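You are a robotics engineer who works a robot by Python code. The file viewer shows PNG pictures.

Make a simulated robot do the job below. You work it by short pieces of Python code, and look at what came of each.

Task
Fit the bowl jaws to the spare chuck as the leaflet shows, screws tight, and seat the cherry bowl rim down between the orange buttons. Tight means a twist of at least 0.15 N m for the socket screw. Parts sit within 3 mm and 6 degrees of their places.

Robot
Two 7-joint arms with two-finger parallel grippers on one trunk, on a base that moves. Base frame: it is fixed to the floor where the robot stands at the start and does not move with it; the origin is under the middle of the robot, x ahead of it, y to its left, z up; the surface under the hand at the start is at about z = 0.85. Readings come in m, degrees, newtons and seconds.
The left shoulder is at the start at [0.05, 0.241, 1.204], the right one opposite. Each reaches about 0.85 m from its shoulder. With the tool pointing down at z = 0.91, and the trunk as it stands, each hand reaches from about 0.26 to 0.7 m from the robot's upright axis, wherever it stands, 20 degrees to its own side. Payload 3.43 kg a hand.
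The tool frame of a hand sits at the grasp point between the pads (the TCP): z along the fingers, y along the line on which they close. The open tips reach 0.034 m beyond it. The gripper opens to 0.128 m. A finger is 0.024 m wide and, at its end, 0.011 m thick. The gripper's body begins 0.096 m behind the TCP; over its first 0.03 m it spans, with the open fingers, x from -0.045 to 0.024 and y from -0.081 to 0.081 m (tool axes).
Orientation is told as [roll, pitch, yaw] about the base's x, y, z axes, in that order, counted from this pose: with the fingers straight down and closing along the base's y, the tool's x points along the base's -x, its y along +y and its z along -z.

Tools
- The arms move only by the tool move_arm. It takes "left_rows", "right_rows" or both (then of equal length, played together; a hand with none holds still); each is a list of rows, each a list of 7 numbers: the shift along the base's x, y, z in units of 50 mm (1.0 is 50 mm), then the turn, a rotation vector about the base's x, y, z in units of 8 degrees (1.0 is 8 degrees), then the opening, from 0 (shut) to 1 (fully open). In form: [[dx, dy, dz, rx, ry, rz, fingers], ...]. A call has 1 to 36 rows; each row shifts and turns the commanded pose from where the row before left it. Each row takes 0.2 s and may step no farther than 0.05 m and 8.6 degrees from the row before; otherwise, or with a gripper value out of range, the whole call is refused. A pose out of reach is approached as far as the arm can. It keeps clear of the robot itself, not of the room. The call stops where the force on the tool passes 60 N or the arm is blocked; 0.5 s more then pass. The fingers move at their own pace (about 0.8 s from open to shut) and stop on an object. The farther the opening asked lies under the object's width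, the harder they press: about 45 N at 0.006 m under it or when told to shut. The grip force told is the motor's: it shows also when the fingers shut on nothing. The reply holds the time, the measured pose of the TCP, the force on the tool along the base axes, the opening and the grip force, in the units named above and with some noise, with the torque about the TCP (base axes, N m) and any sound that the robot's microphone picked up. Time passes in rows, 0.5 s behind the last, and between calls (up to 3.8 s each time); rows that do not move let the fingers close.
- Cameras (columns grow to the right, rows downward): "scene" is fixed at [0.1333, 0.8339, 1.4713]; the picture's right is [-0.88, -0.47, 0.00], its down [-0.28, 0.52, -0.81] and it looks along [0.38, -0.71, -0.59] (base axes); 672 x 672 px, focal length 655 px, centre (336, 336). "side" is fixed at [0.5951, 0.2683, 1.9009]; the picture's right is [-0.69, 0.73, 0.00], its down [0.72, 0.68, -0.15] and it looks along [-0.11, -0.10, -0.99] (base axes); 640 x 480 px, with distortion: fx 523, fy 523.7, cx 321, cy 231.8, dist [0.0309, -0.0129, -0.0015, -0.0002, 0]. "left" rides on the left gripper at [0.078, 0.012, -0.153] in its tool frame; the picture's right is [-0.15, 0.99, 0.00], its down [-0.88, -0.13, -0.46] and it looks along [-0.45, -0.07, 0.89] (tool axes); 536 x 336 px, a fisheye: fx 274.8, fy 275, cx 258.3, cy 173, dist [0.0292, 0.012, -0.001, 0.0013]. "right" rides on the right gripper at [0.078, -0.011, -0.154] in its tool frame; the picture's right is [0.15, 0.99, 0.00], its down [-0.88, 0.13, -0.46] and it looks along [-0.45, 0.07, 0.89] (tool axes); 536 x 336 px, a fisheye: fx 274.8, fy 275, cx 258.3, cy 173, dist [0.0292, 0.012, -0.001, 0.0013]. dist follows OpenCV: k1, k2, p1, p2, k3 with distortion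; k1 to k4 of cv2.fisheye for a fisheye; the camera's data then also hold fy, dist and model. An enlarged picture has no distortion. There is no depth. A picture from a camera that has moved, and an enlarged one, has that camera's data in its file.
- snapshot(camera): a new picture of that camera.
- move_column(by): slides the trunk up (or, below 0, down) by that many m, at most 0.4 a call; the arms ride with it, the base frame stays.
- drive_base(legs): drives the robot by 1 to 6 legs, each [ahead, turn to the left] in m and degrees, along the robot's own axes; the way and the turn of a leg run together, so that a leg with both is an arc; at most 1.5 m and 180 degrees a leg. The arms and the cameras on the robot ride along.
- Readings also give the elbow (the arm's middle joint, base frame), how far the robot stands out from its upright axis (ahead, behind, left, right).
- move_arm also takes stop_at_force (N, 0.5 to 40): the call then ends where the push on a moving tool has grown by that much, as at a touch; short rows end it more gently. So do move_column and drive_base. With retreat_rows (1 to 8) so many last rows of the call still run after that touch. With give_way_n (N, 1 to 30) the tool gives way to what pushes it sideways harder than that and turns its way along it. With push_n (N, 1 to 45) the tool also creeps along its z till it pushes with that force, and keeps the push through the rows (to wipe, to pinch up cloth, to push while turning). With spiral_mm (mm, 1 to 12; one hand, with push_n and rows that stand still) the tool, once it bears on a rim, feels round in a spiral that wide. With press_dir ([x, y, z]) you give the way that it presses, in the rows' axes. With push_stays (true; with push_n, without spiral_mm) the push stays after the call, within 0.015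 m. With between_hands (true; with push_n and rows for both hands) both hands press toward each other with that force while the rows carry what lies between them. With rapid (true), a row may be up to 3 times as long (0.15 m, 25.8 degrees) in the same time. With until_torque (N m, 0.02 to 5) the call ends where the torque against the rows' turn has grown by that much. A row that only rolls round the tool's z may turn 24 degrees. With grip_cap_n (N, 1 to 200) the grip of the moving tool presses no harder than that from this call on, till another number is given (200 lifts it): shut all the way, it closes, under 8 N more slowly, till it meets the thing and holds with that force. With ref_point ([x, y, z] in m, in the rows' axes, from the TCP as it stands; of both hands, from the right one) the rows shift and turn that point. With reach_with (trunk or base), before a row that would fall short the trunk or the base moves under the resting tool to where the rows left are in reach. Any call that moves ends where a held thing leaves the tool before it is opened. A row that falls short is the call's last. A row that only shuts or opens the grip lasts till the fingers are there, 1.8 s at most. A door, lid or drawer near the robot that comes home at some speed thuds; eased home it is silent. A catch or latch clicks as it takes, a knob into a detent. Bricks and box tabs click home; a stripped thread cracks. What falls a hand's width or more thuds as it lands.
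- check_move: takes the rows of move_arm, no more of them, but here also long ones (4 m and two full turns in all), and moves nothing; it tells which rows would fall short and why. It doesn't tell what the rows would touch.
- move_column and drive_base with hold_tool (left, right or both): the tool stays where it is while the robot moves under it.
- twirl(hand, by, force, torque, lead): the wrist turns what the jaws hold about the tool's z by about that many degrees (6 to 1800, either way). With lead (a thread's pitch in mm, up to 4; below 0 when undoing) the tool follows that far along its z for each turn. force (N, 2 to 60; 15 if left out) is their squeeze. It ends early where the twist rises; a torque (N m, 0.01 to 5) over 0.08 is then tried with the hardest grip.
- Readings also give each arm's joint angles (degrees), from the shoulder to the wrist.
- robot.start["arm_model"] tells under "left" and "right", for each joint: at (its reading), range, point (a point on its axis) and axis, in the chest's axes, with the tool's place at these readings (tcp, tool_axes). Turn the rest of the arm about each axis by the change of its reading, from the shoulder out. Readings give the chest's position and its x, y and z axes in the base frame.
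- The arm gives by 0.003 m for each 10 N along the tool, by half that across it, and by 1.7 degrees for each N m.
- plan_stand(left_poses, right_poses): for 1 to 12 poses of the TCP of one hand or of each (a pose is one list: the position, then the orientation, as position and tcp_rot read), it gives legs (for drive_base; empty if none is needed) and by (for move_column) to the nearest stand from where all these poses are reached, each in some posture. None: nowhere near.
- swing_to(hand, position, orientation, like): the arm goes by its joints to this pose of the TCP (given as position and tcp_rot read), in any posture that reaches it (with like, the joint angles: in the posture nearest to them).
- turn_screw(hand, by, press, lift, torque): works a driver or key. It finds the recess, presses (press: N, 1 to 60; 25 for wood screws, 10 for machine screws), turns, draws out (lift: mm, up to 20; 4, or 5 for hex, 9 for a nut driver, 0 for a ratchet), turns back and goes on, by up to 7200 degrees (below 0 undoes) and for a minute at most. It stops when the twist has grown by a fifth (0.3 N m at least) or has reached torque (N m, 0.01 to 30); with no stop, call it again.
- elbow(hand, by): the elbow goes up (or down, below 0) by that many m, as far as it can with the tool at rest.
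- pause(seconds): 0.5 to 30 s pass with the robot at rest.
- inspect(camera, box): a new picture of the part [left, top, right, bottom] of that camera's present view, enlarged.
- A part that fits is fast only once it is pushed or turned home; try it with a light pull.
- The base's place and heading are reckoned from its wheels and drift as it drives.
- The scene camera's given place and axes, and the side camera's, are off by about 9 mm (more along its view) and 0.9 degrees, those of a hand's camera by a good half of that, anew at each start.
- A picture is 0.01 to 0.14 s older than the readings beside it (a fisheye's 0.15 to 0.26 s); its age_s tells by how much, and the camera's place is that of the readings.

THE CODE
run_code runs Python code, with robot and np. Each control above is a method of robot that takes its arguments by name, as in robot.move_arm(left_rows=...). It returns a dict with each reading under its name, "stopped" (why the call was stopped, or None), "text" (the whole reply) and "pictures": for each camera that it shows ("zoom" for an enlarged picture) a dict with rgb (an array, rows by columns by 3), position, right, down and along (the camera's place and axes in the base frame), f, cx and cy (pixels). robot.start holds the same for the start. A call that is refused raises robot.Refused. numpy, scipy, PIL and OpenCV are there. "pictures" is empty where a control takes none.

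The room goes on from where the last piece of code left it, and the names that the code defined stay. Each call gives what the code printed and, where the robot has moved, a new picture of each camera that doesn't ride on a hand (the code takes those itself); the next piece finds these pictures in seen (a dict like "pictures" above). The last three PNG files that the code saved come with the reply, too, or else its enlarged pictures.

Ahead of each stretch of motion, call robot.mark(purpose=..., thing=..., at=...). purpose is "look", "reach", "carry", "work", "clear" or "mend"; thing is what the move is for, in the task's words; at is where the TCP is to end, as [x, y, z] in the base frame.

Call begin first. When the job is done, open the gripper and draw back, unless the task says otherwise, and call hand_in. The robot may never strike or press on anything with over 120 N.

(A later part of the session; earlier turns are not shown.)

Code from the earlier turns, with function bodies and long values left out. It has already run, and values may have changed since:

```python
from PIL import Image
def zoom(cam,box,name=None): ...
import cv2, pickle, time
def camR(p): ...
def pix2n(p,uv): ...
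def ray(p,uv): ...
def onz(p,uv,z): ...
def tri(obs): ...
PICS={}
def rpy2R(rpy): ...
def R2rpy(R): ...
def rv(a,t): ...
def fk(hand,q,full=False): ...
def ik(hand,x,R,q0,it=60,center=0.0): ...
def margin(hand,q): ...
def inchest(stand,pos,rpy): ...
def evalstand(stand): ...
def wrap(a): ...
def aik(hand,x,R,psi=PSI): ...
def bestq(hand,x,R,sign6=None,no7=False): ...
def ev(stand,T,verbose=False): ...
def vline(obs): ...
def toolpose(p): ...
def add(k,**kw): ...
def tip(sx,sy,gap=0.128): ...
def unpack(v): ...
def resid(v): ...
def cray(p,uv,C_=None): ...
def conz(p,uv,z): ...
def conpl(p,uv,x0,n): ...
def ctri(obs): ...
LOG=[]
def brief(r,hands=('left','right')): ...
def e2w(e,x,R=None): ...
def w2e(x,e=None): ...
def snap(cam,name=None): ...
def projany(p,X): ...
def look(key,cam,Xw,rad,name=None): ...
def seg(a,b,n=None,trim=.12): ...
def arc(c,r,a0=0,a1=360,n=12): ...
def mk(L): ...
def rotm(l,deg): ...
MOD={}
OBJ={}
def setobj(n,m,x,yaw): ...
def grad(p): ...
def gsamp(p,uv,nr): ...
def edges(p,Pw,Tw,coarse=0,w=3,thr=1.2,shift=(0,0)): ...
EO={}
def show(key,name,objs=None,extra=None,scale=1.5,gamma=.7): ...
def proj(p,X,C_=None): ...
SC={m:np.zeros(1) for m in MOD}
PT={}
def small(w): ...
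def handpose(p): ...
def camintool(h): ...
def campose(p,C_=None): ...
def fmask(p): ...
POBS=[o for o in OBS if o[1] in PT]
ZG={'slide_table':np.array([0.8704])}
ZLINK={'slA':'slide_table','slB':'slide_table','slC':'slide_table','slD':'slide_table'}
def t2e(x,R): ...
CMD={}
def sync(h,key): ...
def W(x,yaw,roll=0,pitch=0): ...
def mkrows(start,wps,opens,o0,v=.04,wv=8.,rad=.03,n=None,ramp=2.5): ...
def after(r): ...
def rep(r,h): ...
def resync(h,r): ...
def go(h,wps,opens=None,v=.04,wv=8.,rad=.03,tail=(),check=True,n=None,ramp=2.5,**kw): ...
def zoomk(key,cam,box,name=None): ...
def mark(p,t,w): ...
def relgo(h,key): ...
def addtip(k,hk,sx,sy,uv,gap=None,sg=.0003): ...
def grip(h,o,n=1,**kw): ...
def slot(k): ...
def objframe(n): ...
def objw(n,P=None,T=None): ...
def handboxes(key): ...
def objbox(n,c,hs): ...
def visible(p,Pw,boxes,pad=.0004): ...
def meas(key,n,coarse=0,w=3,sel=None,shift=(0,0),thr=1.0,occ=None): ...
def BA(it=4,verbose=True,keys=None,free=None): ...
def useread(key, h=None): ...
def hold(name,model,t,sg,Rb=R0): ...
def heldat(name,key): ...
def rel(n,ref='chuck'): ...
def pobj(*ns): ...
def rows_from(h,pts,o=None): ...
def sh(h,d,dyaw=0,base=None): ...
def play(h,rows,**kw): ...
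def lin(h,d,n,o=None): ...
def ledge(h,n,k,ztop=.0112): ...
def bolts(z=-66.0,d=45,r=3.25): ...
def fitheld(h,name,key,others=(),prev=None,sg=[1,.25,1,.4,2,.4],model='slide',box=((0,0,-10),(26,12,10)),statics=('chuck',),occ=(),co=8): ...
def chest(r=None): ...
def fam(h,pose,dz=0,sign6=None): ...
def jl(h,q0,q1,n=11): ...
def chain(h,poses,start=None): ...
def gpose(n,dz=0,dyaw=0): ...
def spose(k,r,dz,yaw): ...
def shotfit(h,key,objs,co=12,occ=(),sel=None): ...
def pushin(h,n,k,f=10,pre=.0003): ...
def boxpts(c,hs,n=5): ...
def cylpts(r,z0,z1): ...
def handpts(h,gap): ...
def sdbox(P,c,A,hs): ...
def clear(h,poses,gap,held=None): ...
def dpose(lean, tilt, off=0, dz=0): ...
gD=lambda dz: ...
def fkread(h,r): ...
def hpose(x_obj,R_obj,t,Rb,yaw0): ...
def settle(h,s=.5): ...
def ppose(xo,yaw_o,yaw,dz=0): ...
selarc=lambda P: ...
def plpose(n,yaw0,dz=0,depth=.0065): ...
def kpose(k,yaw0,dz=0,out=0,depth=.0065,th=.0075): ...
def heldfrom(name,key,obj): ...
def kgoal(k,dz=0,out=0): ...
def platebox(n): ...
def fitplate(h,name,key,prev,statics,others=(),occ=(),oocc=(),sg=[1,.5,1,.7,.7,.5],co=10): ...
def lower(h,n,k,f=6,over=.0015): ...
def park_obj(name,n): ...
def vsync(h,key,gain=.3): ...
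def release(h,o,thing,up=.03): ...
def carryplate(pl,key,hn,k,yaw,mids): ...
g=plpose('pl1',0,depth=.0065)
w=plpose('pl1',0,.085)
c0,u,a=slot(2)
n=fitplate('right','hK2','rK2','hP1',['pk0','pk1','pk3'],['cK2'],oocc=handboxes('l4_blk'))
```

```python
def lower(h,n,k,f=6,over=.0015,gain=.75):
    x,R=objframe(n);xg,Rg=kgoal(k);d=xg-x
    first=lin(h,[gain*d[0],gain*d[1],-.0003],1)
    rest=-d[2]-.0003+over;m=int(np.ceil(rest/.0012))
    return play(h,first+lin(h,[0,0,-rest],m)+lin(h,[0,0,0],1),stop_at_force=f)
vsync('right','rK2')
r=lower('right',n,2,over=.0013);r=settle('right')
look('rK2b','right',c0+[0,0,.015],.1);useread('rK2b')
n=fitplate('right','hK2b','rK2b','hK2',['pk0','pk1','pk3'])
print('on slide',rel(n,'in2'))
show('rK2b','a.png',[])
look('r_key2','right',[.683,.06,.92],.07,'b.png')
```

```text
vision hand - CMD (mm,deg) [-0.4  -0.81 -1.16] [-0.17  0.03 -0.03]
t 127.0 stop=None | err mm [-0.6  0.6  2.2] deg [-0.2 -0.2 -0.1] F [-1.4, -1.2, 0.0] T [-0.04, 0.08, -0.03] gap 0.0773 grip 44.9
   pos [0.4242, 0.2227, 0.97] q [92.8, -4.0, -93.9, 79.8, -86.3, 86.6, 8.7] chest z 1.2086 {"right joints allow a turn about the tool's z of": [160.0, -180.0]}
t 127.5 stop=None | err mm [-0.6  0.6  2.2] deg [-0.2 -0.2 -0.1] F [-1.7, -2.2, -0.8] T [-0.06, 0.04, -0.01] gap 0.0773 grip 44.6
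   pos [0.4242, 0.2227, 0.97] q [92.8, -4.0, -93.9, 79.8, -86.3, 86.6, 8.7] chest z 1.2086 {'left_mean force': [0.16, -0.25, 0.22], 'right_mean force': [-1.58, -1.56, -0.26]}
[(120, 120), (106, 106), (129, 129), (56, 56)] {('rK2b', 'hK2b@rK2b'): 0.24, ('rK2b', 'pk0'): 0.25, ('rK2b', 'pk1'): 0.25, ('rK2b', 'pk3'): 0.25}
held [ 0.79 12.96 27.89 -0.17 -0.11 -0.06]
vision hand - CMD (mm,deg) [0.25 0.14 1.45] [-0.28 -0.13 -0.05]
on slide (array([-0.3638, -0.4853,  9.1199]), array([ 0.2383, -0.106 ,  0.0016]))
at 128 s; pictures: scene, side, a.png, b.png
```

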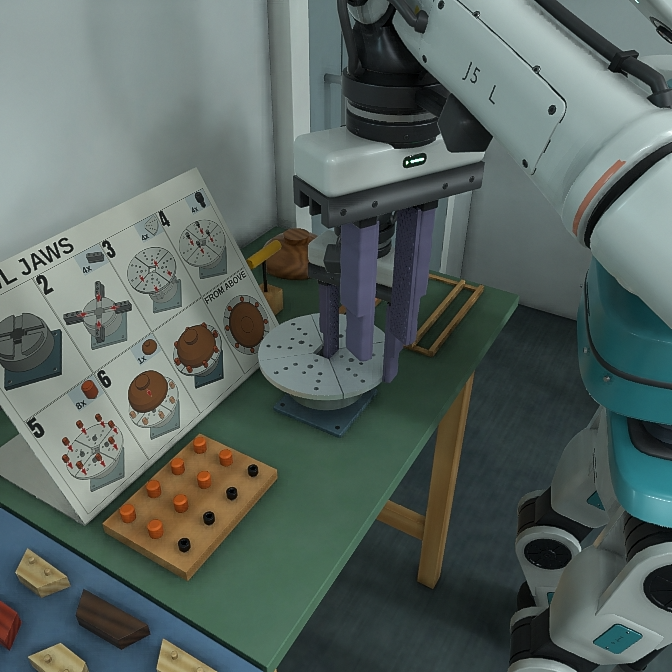

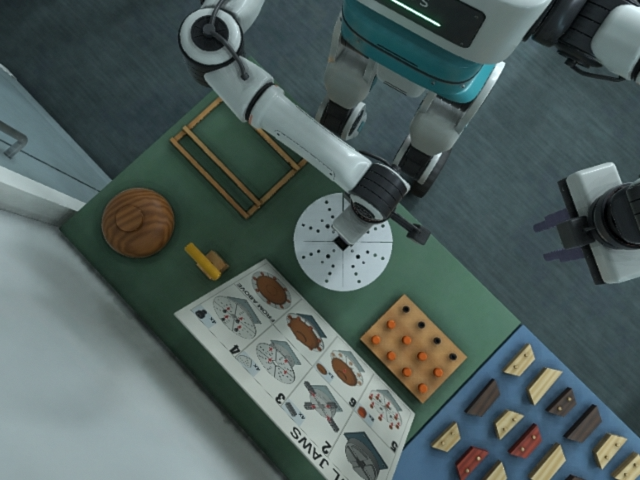

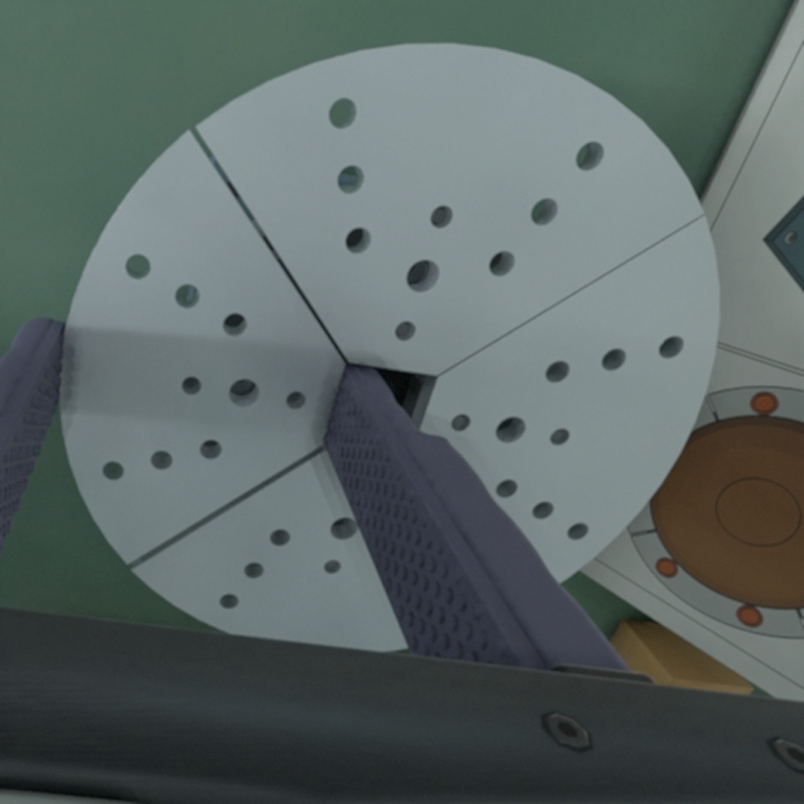

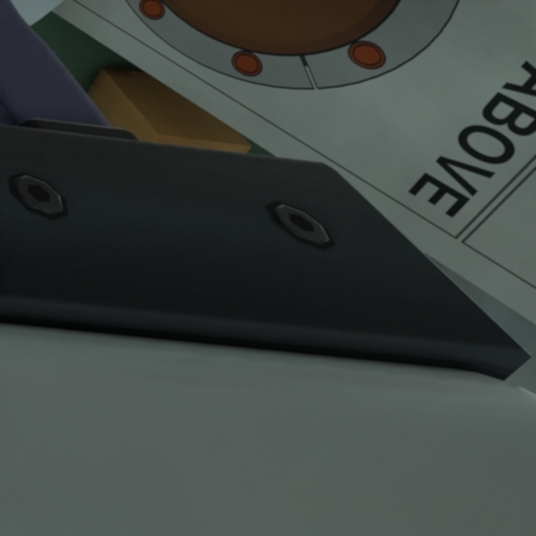

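```python
r=play('right',lin('right',[-.0003,-.0005,-.0022],3)+lin('right',[0,0,0],2),stop_at_force=8)
look('rK2c','right',c0+[0,0,.015],.1);useread('rK2c')
n=fitplate('right','hK2c','rK2c','hK2',['pk0','pk1','pk3'])
print('on slide',rel(n,'in2'));park_obj('pk2',n)
KEYC,e=ctri([(PICS['s_CD'],(315,233)),(PICS['c_C'],(172,160))]);ke=conz(PICS['s_CD'],[(240,155),(388,308)],KEYC[2]);KA=np.degrees(np.arctan2(*(ke[1]-ke[0])[1::-1]));print(KEYC,KA)
print('hole',ctri([(PICS['c_C'],(185,379)),(PICS['s_CD'],(355,246))]))
hov=W(KEYC+[0,0,.075],KA-180)
P=[sh('right',[0,0,.035]),W([.56,.09,1.045],-92),hov]
print(clear('right',[CMD['right']]+P+[W(KEYC+[0,0,.015],KA-180)],.087));chain('right',P)
```

```text
t 128.7 stop=None | err mm [0.8 1.3 2.5] deg [-0.1 -0.1 -0.1] F [-0.8, -0.7, 4.6] T [-0.06, 0.05, 0.0] gap 0.0773 grip 44.3
   pos [0.4253, 0.2228, 0.9681] q [92.8, -3.9, -93.9, 80.1, -86.5, 86.4, 8.8] chest z 1.2087 {'left_mean force': [-0.34, -0.66, -0.16], 'right_mean force': [-0.49, -1.45, 4.58], "right joints allow a turn about the tool's z of": [160.0, -180.0]}
[(120, 120), (106, 106), (129, 129), (56, 56)] {('rK2c', 'hK2c@rK2c'): 0.24, ('rK2c', 'pk0'): 0.26, ('rK2c', 'pk1'): 0.25, ('rK2c', 'pk3'): 0.25}
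held [ 0.76 12.91 27.9  -0.08 -0.09 -0.08]
vision hand - CMD (mm,deg) [0.56 0.55 2.74] [-0.17  0.02 -0.05]
on slide (array([-0.3908, -0.4434,  8.2249]), array([ 0.0745, -0.0902,  0.0249]))
[0.6834 0.0602 0.9583] 88.51180189426876
hole (array([0.683 , 0.0601, 0.8884]), [0.47, 0.47])
{'leaf': (33.1, 'body'), 'wall': (108.6, 'body'), 'key': (34.0, 'fing'), 'bowl': (88.1, 'fing')}
3 every row is in reach
at 129 s; pictures: scene, side, 398_zoom.png
```

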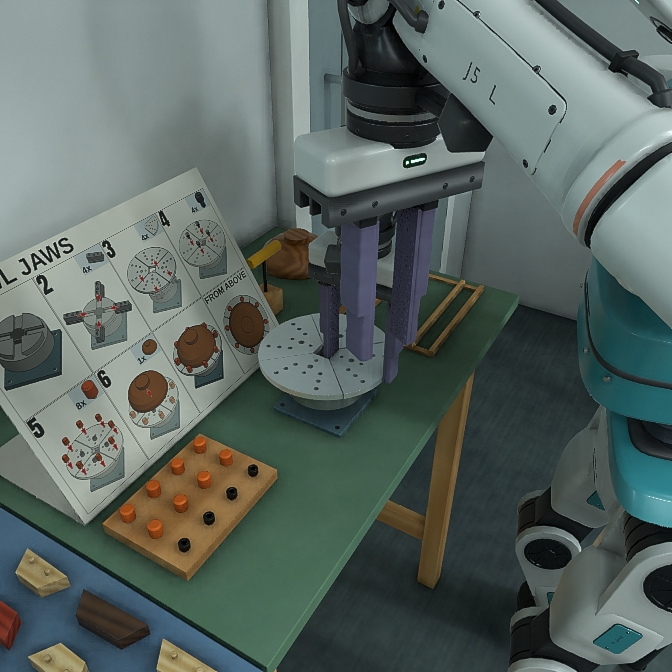

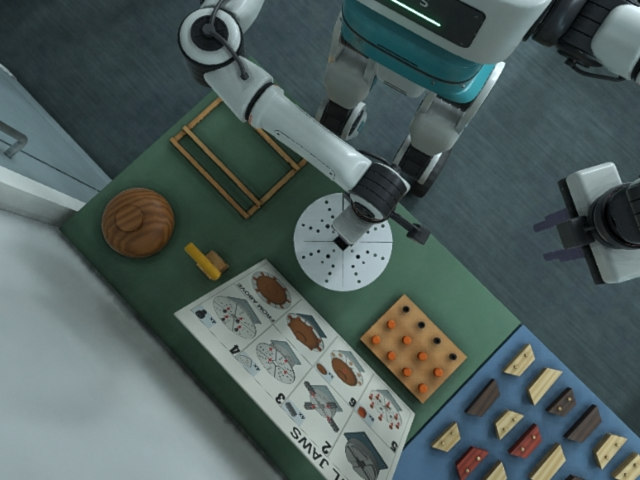

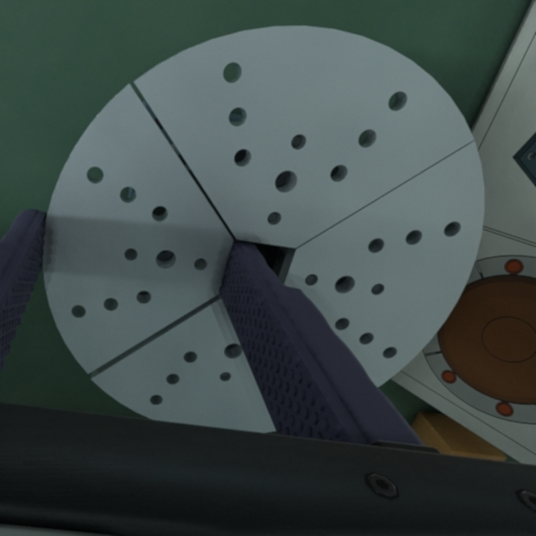

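```python
r=release('right',.67,'jaw plate')
mark('reach','hex key',hov)
r=go('right',P,[.67,.45,.34],v=.035,rad=[.02,.05]);r=settle('right')
look('s8_ch','side',slot(0)[0]+[0,0,.017],.1);look('c8_ch','scene',slot(0)[0]+[0,0,.01],.1)
PK=['pk%d'%k for k in range(4)]
for k in('s8_ch','c8_ch'):print([meas(k,q_,2,occ=handboxes('l4_blk'))[:2] for q_ in PK])
# screws and buttons
MOD['screw']=mk([arc((0,0,0),6.4,n=20)]);MOD['button']=mk([arc((0,0,0),6.4,n=20)]);SC['button']=np.zeros(1)
BA(4);print([np.round(np.r_[rel(q_)],2) for q_ in PK])
show('s8_ch','a.png');look('r_key3','right',KEYC,.06,'b.png');useread('r_key3');zoomk('c_scr','scene',[222,455,268,505],'c.png')
```

```text
t 129.8 stop=None | err mm [0.8 1.4 2.6] deg [-0.1 -0.1 -0.1] F [0.7, -0.5, 0.5] T [-0.01, 0.0, -0.03] gap 0.0857 grip 0.1
   pos [0.4253, 0.2229, 0.9682] q [92.8, -3.8, -93.9, 80.1, -86.5, 86.4, 8.9] chest z 1.2086 {'left_mean force': [0.07, 0.28, 0.11], 'right_mean force': [-0.02, -0.02, 0.05], "right joints allow a turn about the tool's z of": [160.0, -180.0]}
t 132.8 stop=None | err mm [0.4 0.6 1.9] deg [ 0.2  0.  -0.1] F [0.5, 0.5, -0.6] T [0.0, 0.01, 0.0] gap 0.0441 grip 0.0
   pos [0.6828, 0.0654, 1.0352] q [96.6, 6.4, -91.2, 37.7, -85.9, 94.8, -44.0] chest z 1.2086 {"right joints allow a turn about the tool's z of": [210.0, -120.0]}
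t 133.3 stop=None | err mm [0.4 0.7 2.1] deg [ 0.3  0.  -0.1] F [1.3, 0.1, 0.4] T [-0.02, -0.01, 0.0] gap 0.0441 grip 0.1
   pos [0.6828, 0.0655, 1.0354] q [96.6, 6.5, -91.2, 37.8, -85.9, 94.8, -43.9] chest z 1.2086 {'left_mean force': [0.24, 0.0, 0.1], 'right_mean force': [-0.12, 0.22, 0.4]}
[(129, 129), (129, 129), (129, 129), (129, 129)]
[(129, 129), (127, 129), (100, 101), (73, 73)]
scene [-1.97 -3.66 -5.75] [ 0.41   0.022 -0.567] sd [1.21 0.53 0.74]
side [-1.6   0.67 -5.62] [-0.21   0.174 -0.295] sd [1.04 0.87 0.61]
left [ 3.07  5.04 -4.45] [-0.324  0.113  0.414] sd [0.36 0.38 0.38]
right [-5.49  2.49  4.53] [-0.244 -0.222 -0.113] sd [0.16 0.19 0.23]
EP {0: array([0., 0., 0.]), 1: array([ 0.69, -3.29, -0.24]), 2: array([ 1.91, -3.44, -0.33])} SC {'chuck': 0.0023, 'slide': 0.0014, 'plate': 0.0004, 'screw': 0.0, 'bolts': 0.0, 'button': 0.0}
bad {}
[array([39.66,  0.5 , 16.68,  0.  ,  0.  , -0.17]), array([ 0.56, 39.74, 16.69,  0.  ,  0.  , 89.75]), array([ -39.41,    0.49,   16.66,    0.  ,    0.  , -179.94]), array([  0.69, -40.38,  16.74,   0.  ,   0.  , -89.51])]
at 133 s; pictures: scene, side, a.png, b.png, c.png
```

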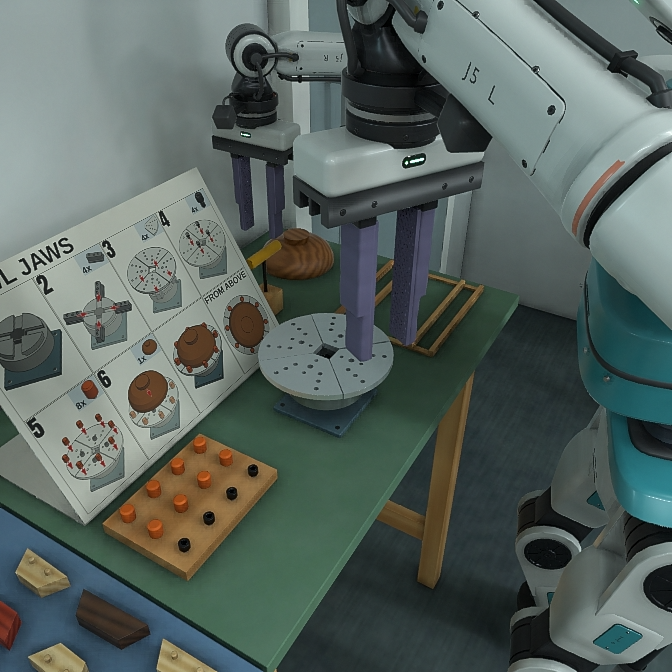

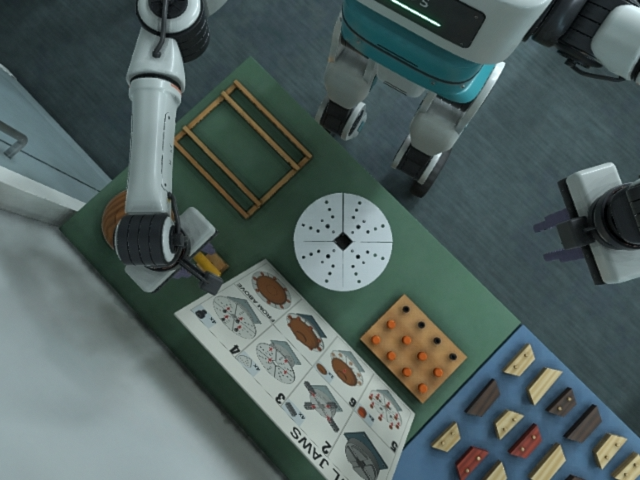

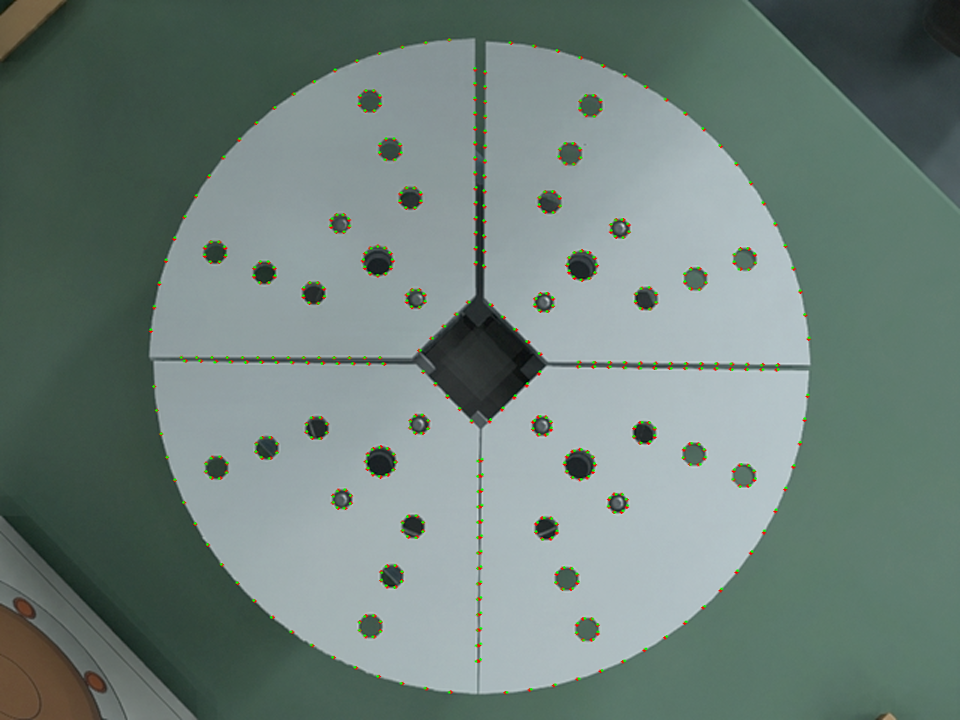

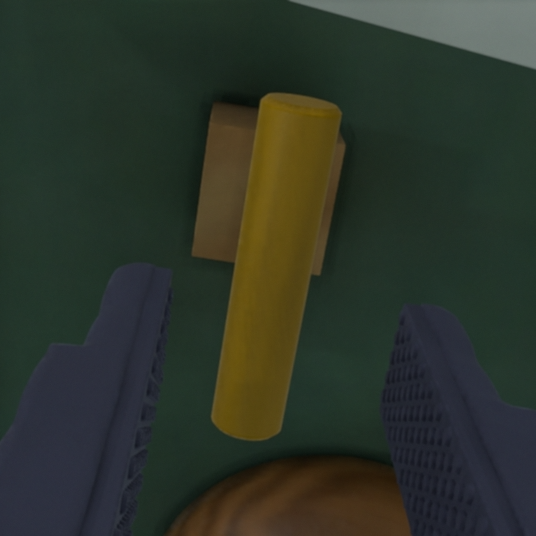

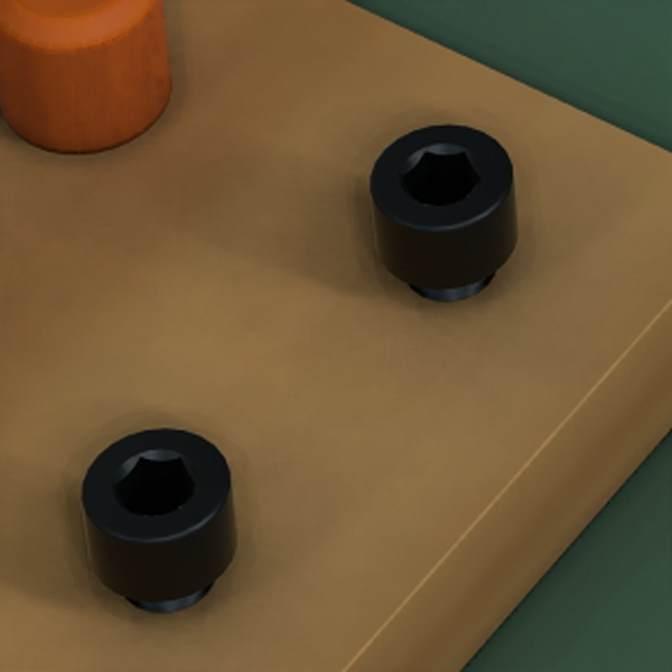

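```python
from scipy.spatial import ConvexHull
REV={'screw':[(6.1,0),(6.5,-.4),(6.5,-8)],'button':[(6.9,0),(8.5,-1.5),(8.5,-15)]}
def silh(p,n):
    prof=REV[OBJ[n][0]];a=np.arange(48)*np.pi/24
    P=np.vstack([np.c_[r_*np.cos(a),r_*np.sin(a),np.full(48,z)] for r_,z in prof])*1e-3;T=np.tile(np.c_[-np.sin(a),np.cos(a),0*a],(len(prof),1))
    uv=proj(p,objw(n,P)[0])[0];v=ConvexHull(uv).vertices;Po=[P[v]];To=[T[v]]
    for i,j in zip(v,np.roll(v,-1)):
        L=np.linalg.norm(P[j]-P[i])
        if L>.004 and abs(P[j,2]-P[i,2])>.003:
            m=int(L/.001);t=np.linspace(.15,.85,m)[:,None];Po.append(P[i]+(P[j]-P[i])*t);To.append(np.tile((P[j]-P[i])/L,(m,1)))
    return np.vstack(Po),np.vstack(To)
_meas1=meas
def meas(key,n,*a,**k):
    m=OBJ[n][0]
    if m in REV:
        MOD[m]=silh(PICS[key],n);PICS[key].setdefault('mod',{})[n]=MOD[m]
    return _meas1(key,n,*a,**k)
_show=show
def show(key,name,objs=None,extra=None,scale=1.5,gamma=.7):
    p=PICS[key];im=(255*(p['rgb']/255.)**gamma).astype(np.uint8);im=cv2.resize(im,None,fx=scale,fy=scale,interpolation=cv2.INTER_CUBIC)
    def dot(u,c,r=1.2):
        if np.abs(u).max()<5000:cv2.circle(im,tuple(int(v) for v in ((u+.5)*scale-.5)*16),int(r*16),c,-1,cv2.LINE_AA,4)
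    for n in (objs if objs is not None else [n for k,n in EO if k==key]):
        P=silh(p,n)[0] if OBJ[n][0] in REV else MOD[OBJ[n][0]][0]
        for u in proj(p,objw(n,P)[0],None)[0]:dot(u,(255,0,0) if OBJ[n][0]!='button' else (0,80,255))
        if (key,n) in EO:
            for u in EO[key,n][1]:dot(u,(0,255,0),.8)
    if extra is not None:
        for u in proj(p,extra,None)[0]:dot(u,(255,255,0),1.5)
    Image.fromarray(im).save(name)
ex=PT['B21']-PT['B11'];eyy=(PT['S4']-PT['S1'])/3;print(ex,eyy)
for i in range(4):
    setobj('S%d'%(i+1),'screw',PT['S%d'%(i+1)],0)
    for j in(1,2):setobj('B%d%d'%(j,i+1),'button',PT['B11']+ex*(j-1)+eyy*i,0)
S1=PT['S1'];d_=cray(PICS['c_scr'],[(445,200)])[1][0];nn=np.array([d_[0],d_[1],0]);nn/=np.linalg.norm(nn)
print('head',(conpl(PICS['c_scr'],[(443,229),(446,288)],S1-nn*.0065,nn)-S1)*1e3,'width',np.linalg.norm(np.diff(conpl(PICS['c_scr'],[(370,185),(515,180)],S1,nn),axis=0))*1e3,'shank',(conpl(PICS['c_scr'],[(450,301)],S1-nn*.004,nn)-S1)*1e3)
B=PT['B11'];print('btn',(conpl(PICS['c_blk'],[(427,203)],B-nn*.0085,nn)-B)*1e3,np.linalg.norm(np.diff(conpl(PICS['c_blk'],[(387,155),(462,150)],B,nn),axis=0))*1e3)
look('s9_blk','side',[.526,.455,.88],.085);look('c9_blk','scene',[.526,.455,.875],.1)
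SBN=['S%d'%i for i in(1,2,3,4)]+['B%d%d'%(j,i) for j in(1,2) for i in(1,2,3,4)]
show('c9_blk','a.png',SBN);show('c_scr','b.png',['S1','S2','B11']);show('s9_blk','c.png',SBN)
```

```text
[ 0.042  -0.0015 -0.0005] [0.0015 0.042  0.    ]
head [[-3.6598  5.392  -0.7367]
 [-3.4732  5.5393 -8.4951]] width 13.18341328303728 shank [[ -2.1173   3.4246 -13.0115]]
btn [[ -4.6651   7.1464 -14.4706]] 16.57369617185605
at 133 s; pictures: a.png, b.png, c.png
```

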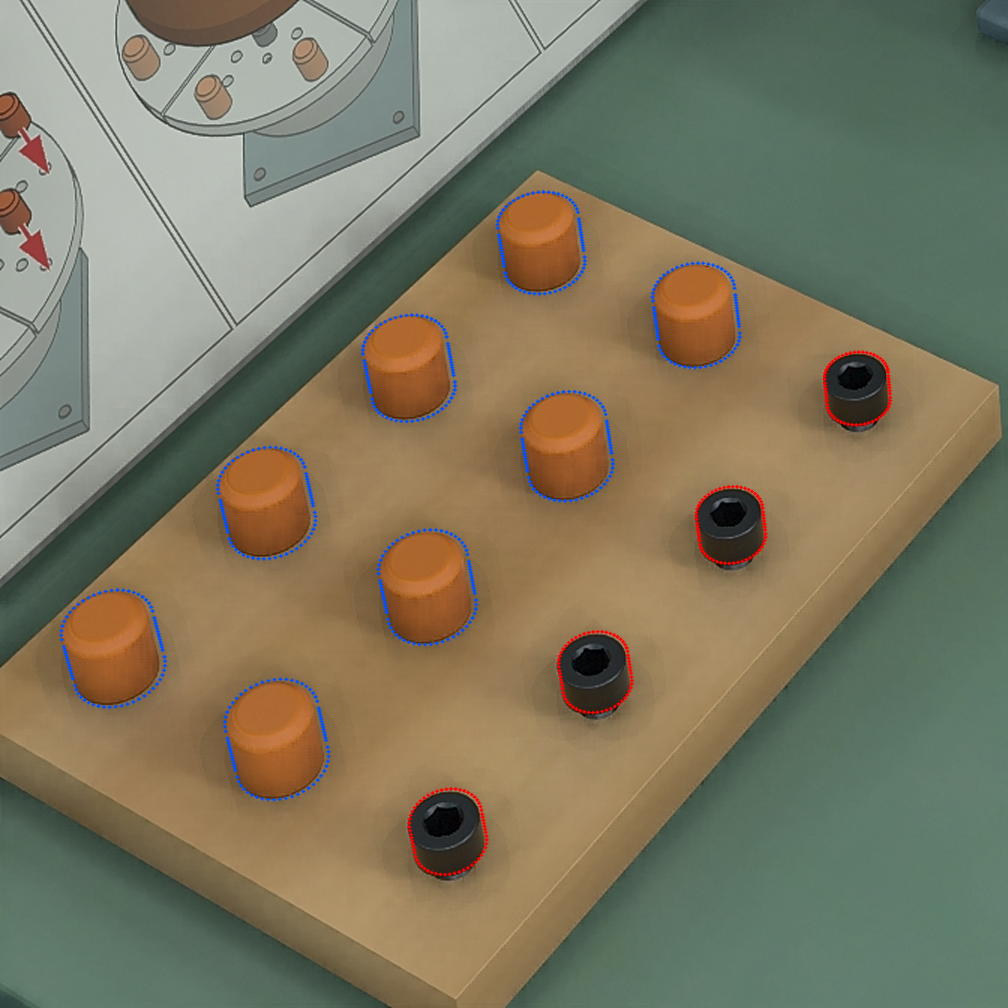

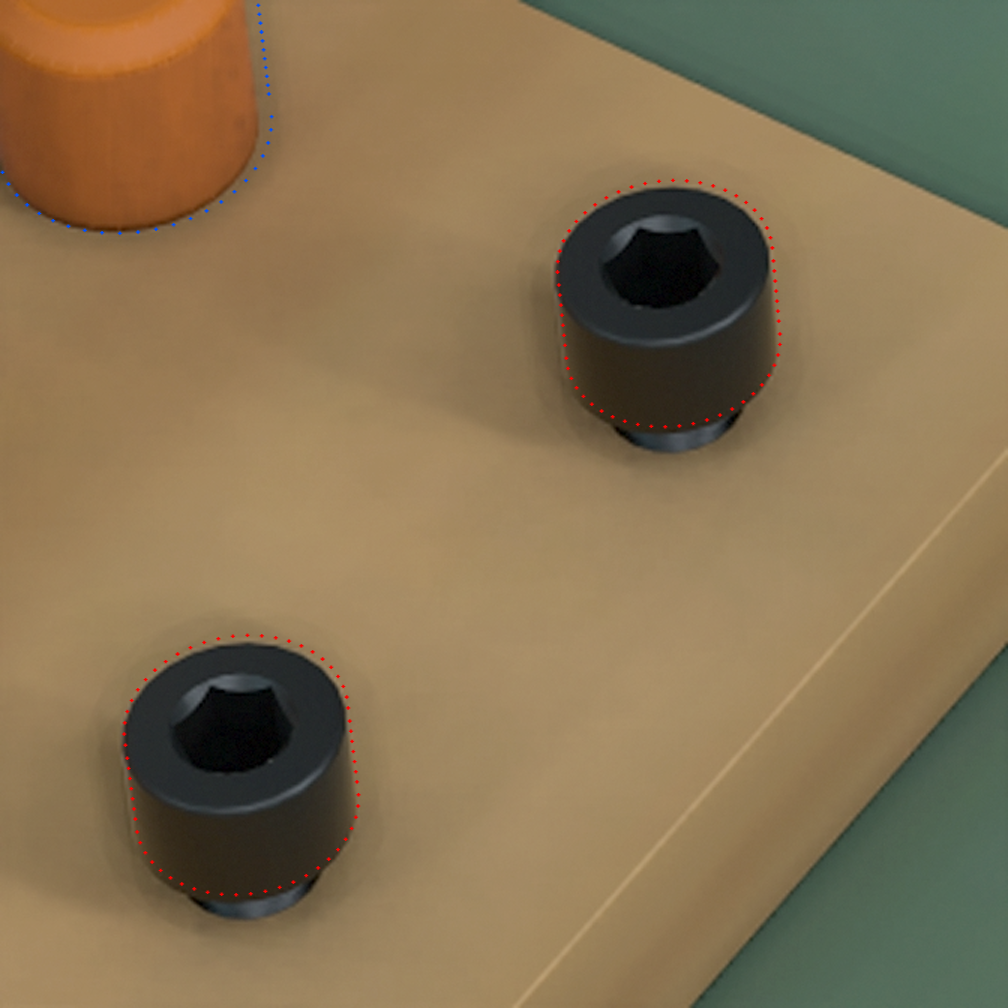

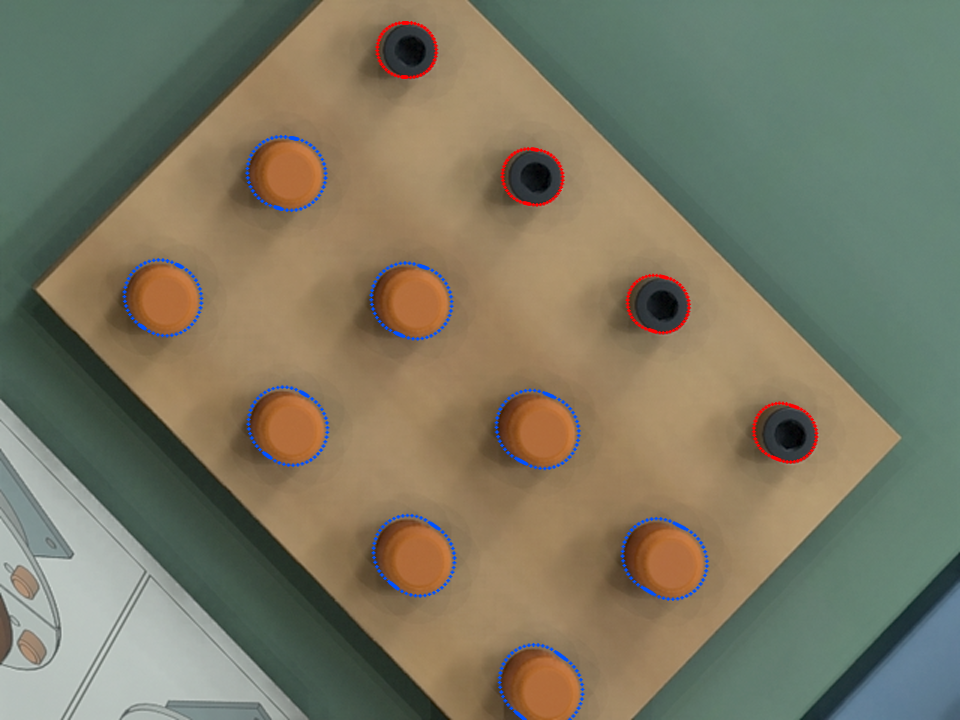

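```python
REV['button']=[(6.5,0),(8,-1.5),(8,-14.8)];REV['screw']=[(6.15,0),(6.45,-.35),(6.45,-8)]
POBS[:]=[]
ZG['screw']=np.array([PT['S1'][2]]);ZG['button']=np.array([PT['B11'][2]])
for q_ in SBN:ZLINK[q_]=OBJ[q_][0]
for it in range(3):
    for k in('s9_blk','c9_blk','l_blk','l2_blk','l4_blk'):
        o=[meas(k,q_,0 if it else (8 if k[0]=='l' else 3),2.5) for q_ in SBN]
    BA(3,it==2)
pobj(*SBN);show('l2_blk','a.png');show('l4_blk','b.png')
relgo('left','l4_blk')
q0=np.array(LOG[-1]['left_joint angles']);print(q0)
for z in(.96,1.03):
    tg=W(np.r_[OBJ['S1'][1][:2],z],-30);Q,m=fam('left',tg);ok=(m>12)&(Q[:,1]<90);print(z);print(np.c_[Q,m][ok].round())
tg=W(np.r_[OBJ['S1'][1][:2],.97],-30);Q,m=fam('left',tg);q1=Q[np.argmin(np.abs(Q-[80,44,-90,94,90,-88,10]).sum(1))];jl('left',q0,q1)
```

```text
scene [-2.8 -3.6 -5.4] [ 0.429  0.072 -0.532] sd [1.13 0.49 0.68]
side [-1.78  0.25 -5.94] [-0.23   0.168 -0.243] sd [0.98 0.81 0.54]
left [ 3.43  5.14 -4.28] [-0.297  0.006  0.394] sd [0.27 0.3  0.32]
right [-5.48  2.49  4.42] [-0.248 -0.224 -0.11 ] sd [0.16 0.19 0.22]
EP {0: array([0., 0., 0.]), 1: array([ 0.98, -3.57, -0.29]), 2: array([ 2.12, -3.73, -0.38])} SC {'chuck': 0.0025, 'slide': 0.0014, 'plate': 0.0005, 'screw': -0.0006, 'bolts': -0.0, 'button': 0.0047}
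bad {}
S1 [483.87 394.09 876.29] [ 0.    0.   -9.27]
S2 [485.41 436.09 876.3 ] [ 0.    0.   -6.86]
S3 [486.93 478.16 876.3 ] [ 0.    0.   -8.01]
S4 [488.46 520.18 876.29] [0.   0.   7.89]
B11 [525.88 392.53 879.57] [ 0.    0.   -2.34]
B12 [527.41 434.53 879.55] [0.   0.   1.05]
B13 [528.92 476.59 879.53] [ 0.    0.   -4.98]
B14 [530.46 518.64 879.52] [0.   0.   3.86]
B21 [567.86 391.02 879.57] [ 0.    0.   -5.76]
B22 [569.45 433.   879.6 ] [ 0.    0.   -1.64]
B23 [570.98 475.07 879.56] [0.   0.   4.06]
B24 [572.51 517.09 879.55] [0.   0.   7.55]
vision hand - CMD (mm,deg) [-0.34  0.47  0.33] [ 0.08  0.1  -0.06]
[ -31.4  112.5   64.5  111.4  120.6 -109.6    1.3]
0.96
[[  70.   43.  -63.   91.   75. -103.    0.   12.]
 [  74.   45.  -70.   91.   79.  -99.    1.   16.]
 [  79.   46.  -77.   91.   82.  -96.    2.   19.]
 [  84.   46.  -84.   91.   86.  -92.    2.   23.]
 [  89.   46.  -91.   91.   89.  -88.    2.   27.]
 [  94.   46.  -98.   91.   93.  -85.    2.   30.]
 [  99.   45. -105.   91.   96.  -81.    2.   34.]
 [ 104.   44. -112.   91.  100.  -78.    1.   35.]
 [ 108.   43. -119.   91.  103.  -74.    1.   28.]
 [ 112.   41. -125.   91.  107.  -71.   -0.   22.]
 [ 116.   39. -131.   91.  111.  -67.   -2.   16.]]
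1.03
[[  88.   45.  -77.   90.   89. -102.    2.   13.]
 [  93.   46.  -84.   90.   92.  -98.    2.   17.]
 [  98.   46.  -91.   90.   96.  -95.    2.   20.]
 [ 103.   46.  -98.   90.   99.  -91.    1.   24.]
 [ 108.   45. -105.   90.  103.  -87.    1.   28.]
 [ 112.   44. -112.   90.  106.  -84.   -0.   31.]
 [ 117.   42. -119.   90.  110.  -81.   -1.   28.]
 [ 121.   40. -125.   90.  113.  -77.   -3.   22.]
 [ 124.   38. -131.   90.  117.  -74.   -4.   16.]]
0.0 [0.301 0.443 1.194] [  0.   0. -30.] elbow [0.05 0.57 1.32]
0.1 [0.294 0.487 1.177] [ -2.  -3. -19.] elbow [0.02 0.58 1.3 ]
0.2 [0.289 0.519 1.15 ] [ -6.  -6. -11.] elbow [-0.01  0.58  1.27]
0.3 [0.292 0.535 1.114] [-12.  -8.  -5.] elbow [-0.01  0.59  1.23]
0.4 [0.307 0.534 1.074] [-17.  -9.  -3.] elbow [-0.01  0.59  1.19]
0.5 [0.332 0.517 1.037] [-21.  -9.  -3.] elbow [0.02 0.59 1.16]
0.6 [0.364 0.488 1.007] [-23.  -8.  -6.] elbow [0.05 0.59 1.14]
0.7 [0.397 0.453 0.986] [-22.  -8. -11.] elbow [0.09 0.58 1.14]
0.8 [0.427 0.42  0.973] [-18.  -6. -17.] elbow [0.14 0.57 1.15]
0.9 [0.455 0.399 0.967] [-10.  -4. -24.] elbow [0.18 0.56 1.17]
1.0 [0.481 0.398 0.97 ] [  0.   0. -30.] elbow [0.21 0.54 1.21]
at 133 s; pictures: a.png, b.png
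```

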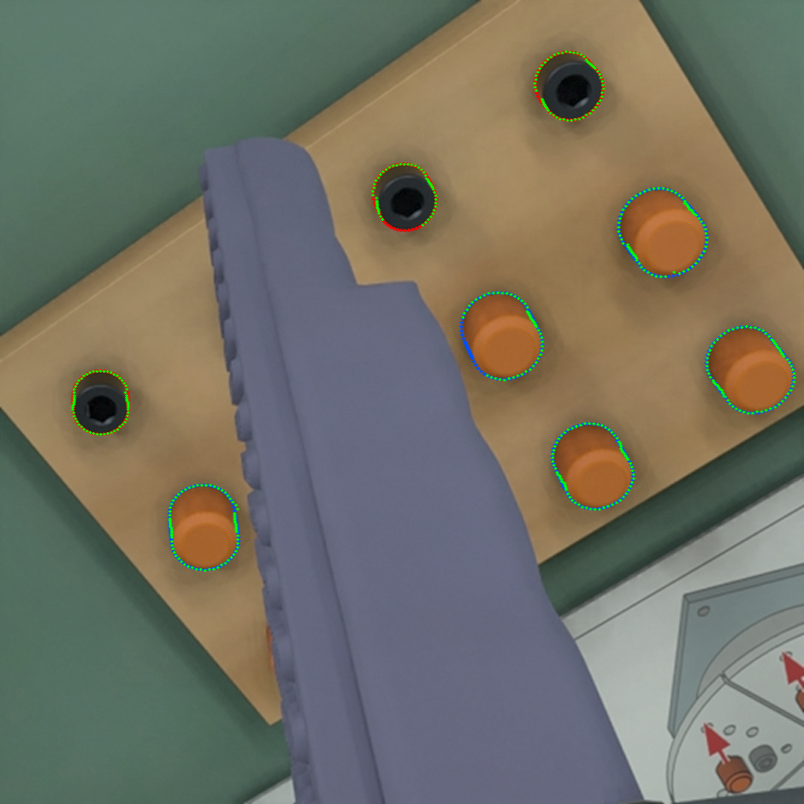

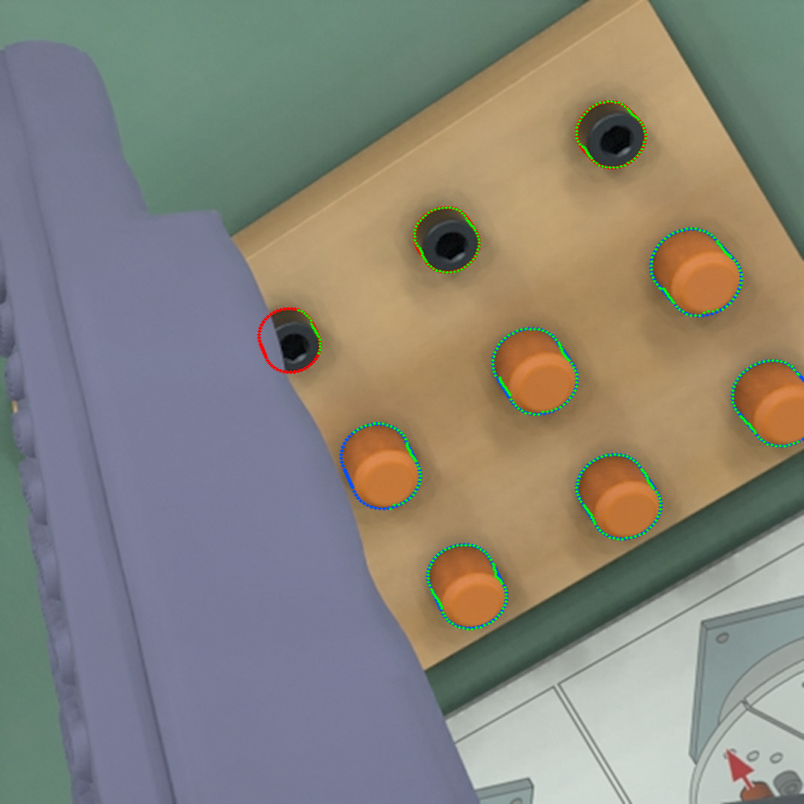

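```python
tg=W(np.r_[OBJ['S1'][1][:2],.965],-30)
def spick(n,yaw,dz=0,depth=.0058):
    x=OBJ[n][1][:3];return W(x+[0,0,.034-depth+dz],yaw)
mark('reach','socket screw',spick('S1',-30))
r=robot.swing_to(hand='left',position=[float(x) for x in tg[:3]],orientation=[0,0,float(tg[5])],like=[92,46,-95,91,91,-87,2]);after(r)
CMD['left']=tg.copy();rep(r,'left');r=settle('left')
look('lS1','left',OBJ['S1'][1][:3]+[.025,.015,0],.06);shotfit('left','lS1',['S1','S2','B11','B12','B21'],co=10);vsync('left','lS1',.5);show('lS1','a.png')
```

```text
t 138.4 stop=None | err mm [ 0.1 -0.9  0.1] deg [-0.1 -0.2 -0.2] F [-0.1, 0.3, 1.2] T [0.03, 0.0, 0.01] gap 0.0315 grip 0.2
   pos [0.4807, 0.3969, 0.9651] q [90.2, 46.4, -92.3, 91.5, 90.2, -87.6, 2.0] chest z 1.2115 
t 138.9 stop=None | err mm [ 0.1 -0.8  0.1] deg [-0.2 -0.2 -0.2] F [0.1, -0.3, -0.3] T [0.03, 0.0, -0.01] gap 0.0315 grip 0.1
   pos [0.4807, 0.397, 0.9651] q [90.2, 46.4, -92.3, 91.5, 90.2, -87.7, 2.0] chest z 1.2112 {'left_mean force': [-0.13, 0.12, 0.18], 'right_mean force': [-0.05, 0.27, 0.09]}
[(63, 64), (62, 64), (28, 28), (76, 76), 0] {'S1': 0.26, 'S2': 0.26, 'B11': 0.38, 'B12': 0.27}
S1 in tool [ 0.16  0.25 88.27] yaw 21.05
S2 in tool [20.03 37.28 88.08] yaw 23.45
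B11 in tool [-36.91  20.09  85.02] yaw 27.97
B12 in tool [-17.03  57.12  84.86] yaw 31.36
B21 in tool [-73.92  39.98  85.06] yaw 24.55
vision hand - CMD (mm,deg) [-0.05  0.08 -0.44] [-0.19 -0.16 -0.31]
at 139 s; pictures: scene, side, a.png
```

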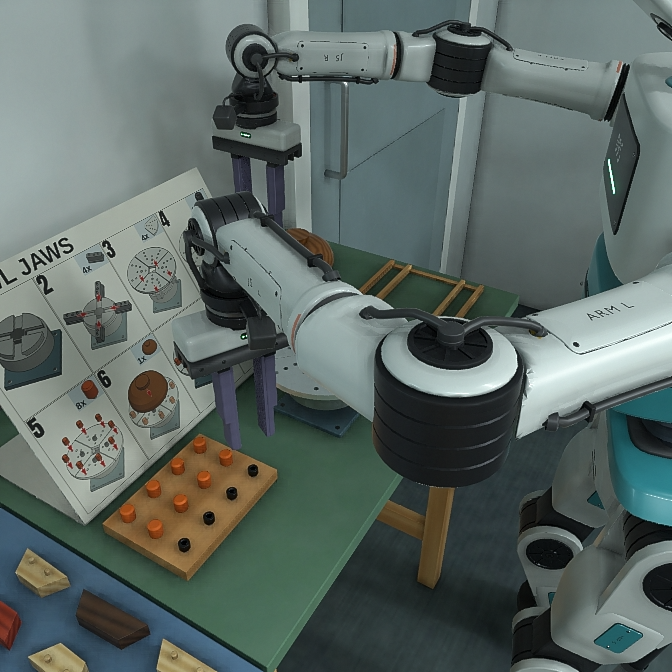

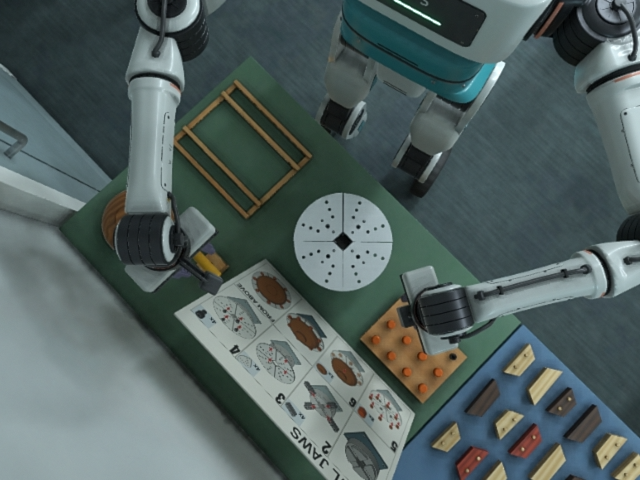

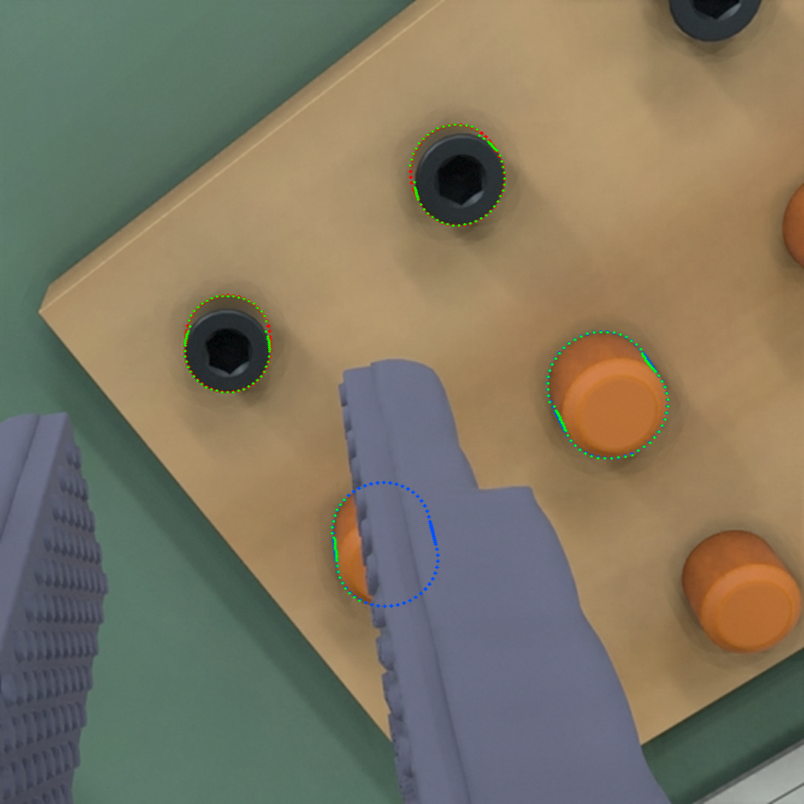

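```python
r=go('left',[spick('S1',-30)],.19,v=.02);r=settle('left')
look('lS1b','left',OBJ['S1'][1][:3]+[.005,.015,0],.05);shotfit('left','lS1b',['S1','S2','B12'],co=10);vsync('left','lS1b');show('lS1b','a.png')
look('cS1b','scene',OBJ['S1'][1][:3],.04,'b.png')
```

```text
t 140.5 stop=None | err mm [1.1 0.6 0.1] deg [-0.3  0.  -0.1] F [0.3, 0.8, 0.6] T [0.0, 0.02, -0.01] gap 0.0248 grip 0.0
   pos [0.4817, 0.3984, 0.9046] q [83.8, 45.4, -93.8, 89.4, 86.0, -81.7, 1.4] chest z 1.2112 {"left joints allow a turn about the tool's z of": [170.0, -170.0]}
t 141.0 stop=None | err mm [1.1 0.4 0.2] deg [-0.3  0.  -0.2] F [0.8, -0.4, -0.5] T [0.02, -0.02, 0.01] gap 0.0248 grip 0.1
   pos [0.4817, 0.3982, 0.9047] q [83.8, 45.4, -93.8, 89.5, 85.9, -81.7, 1.4] chest z 1.2112 {'left_mean force': [0.12, -0.29, 0.33], 'right_mean force': [-0.15, 0.3, 0.21]}
[(62, 64), (61, 64), (76, 76)] {'S1': 0.27, 'S2': 0.26, 'B12': 0.24}
S1 in tool [ 0.67 -0.92 28.32] yaw 21.01
S2 in tool [20.52 36.13 28.14] yaw 23.41
B12 in tool [-16.55  55.94  24.8 ] yaw 31.32
vision hand - CMD (mm,deg) [1.1  0.57 0.11] [-0.26  0.   -0.27]
at 141 s; pictures: scene, side, a.png, b.png
```

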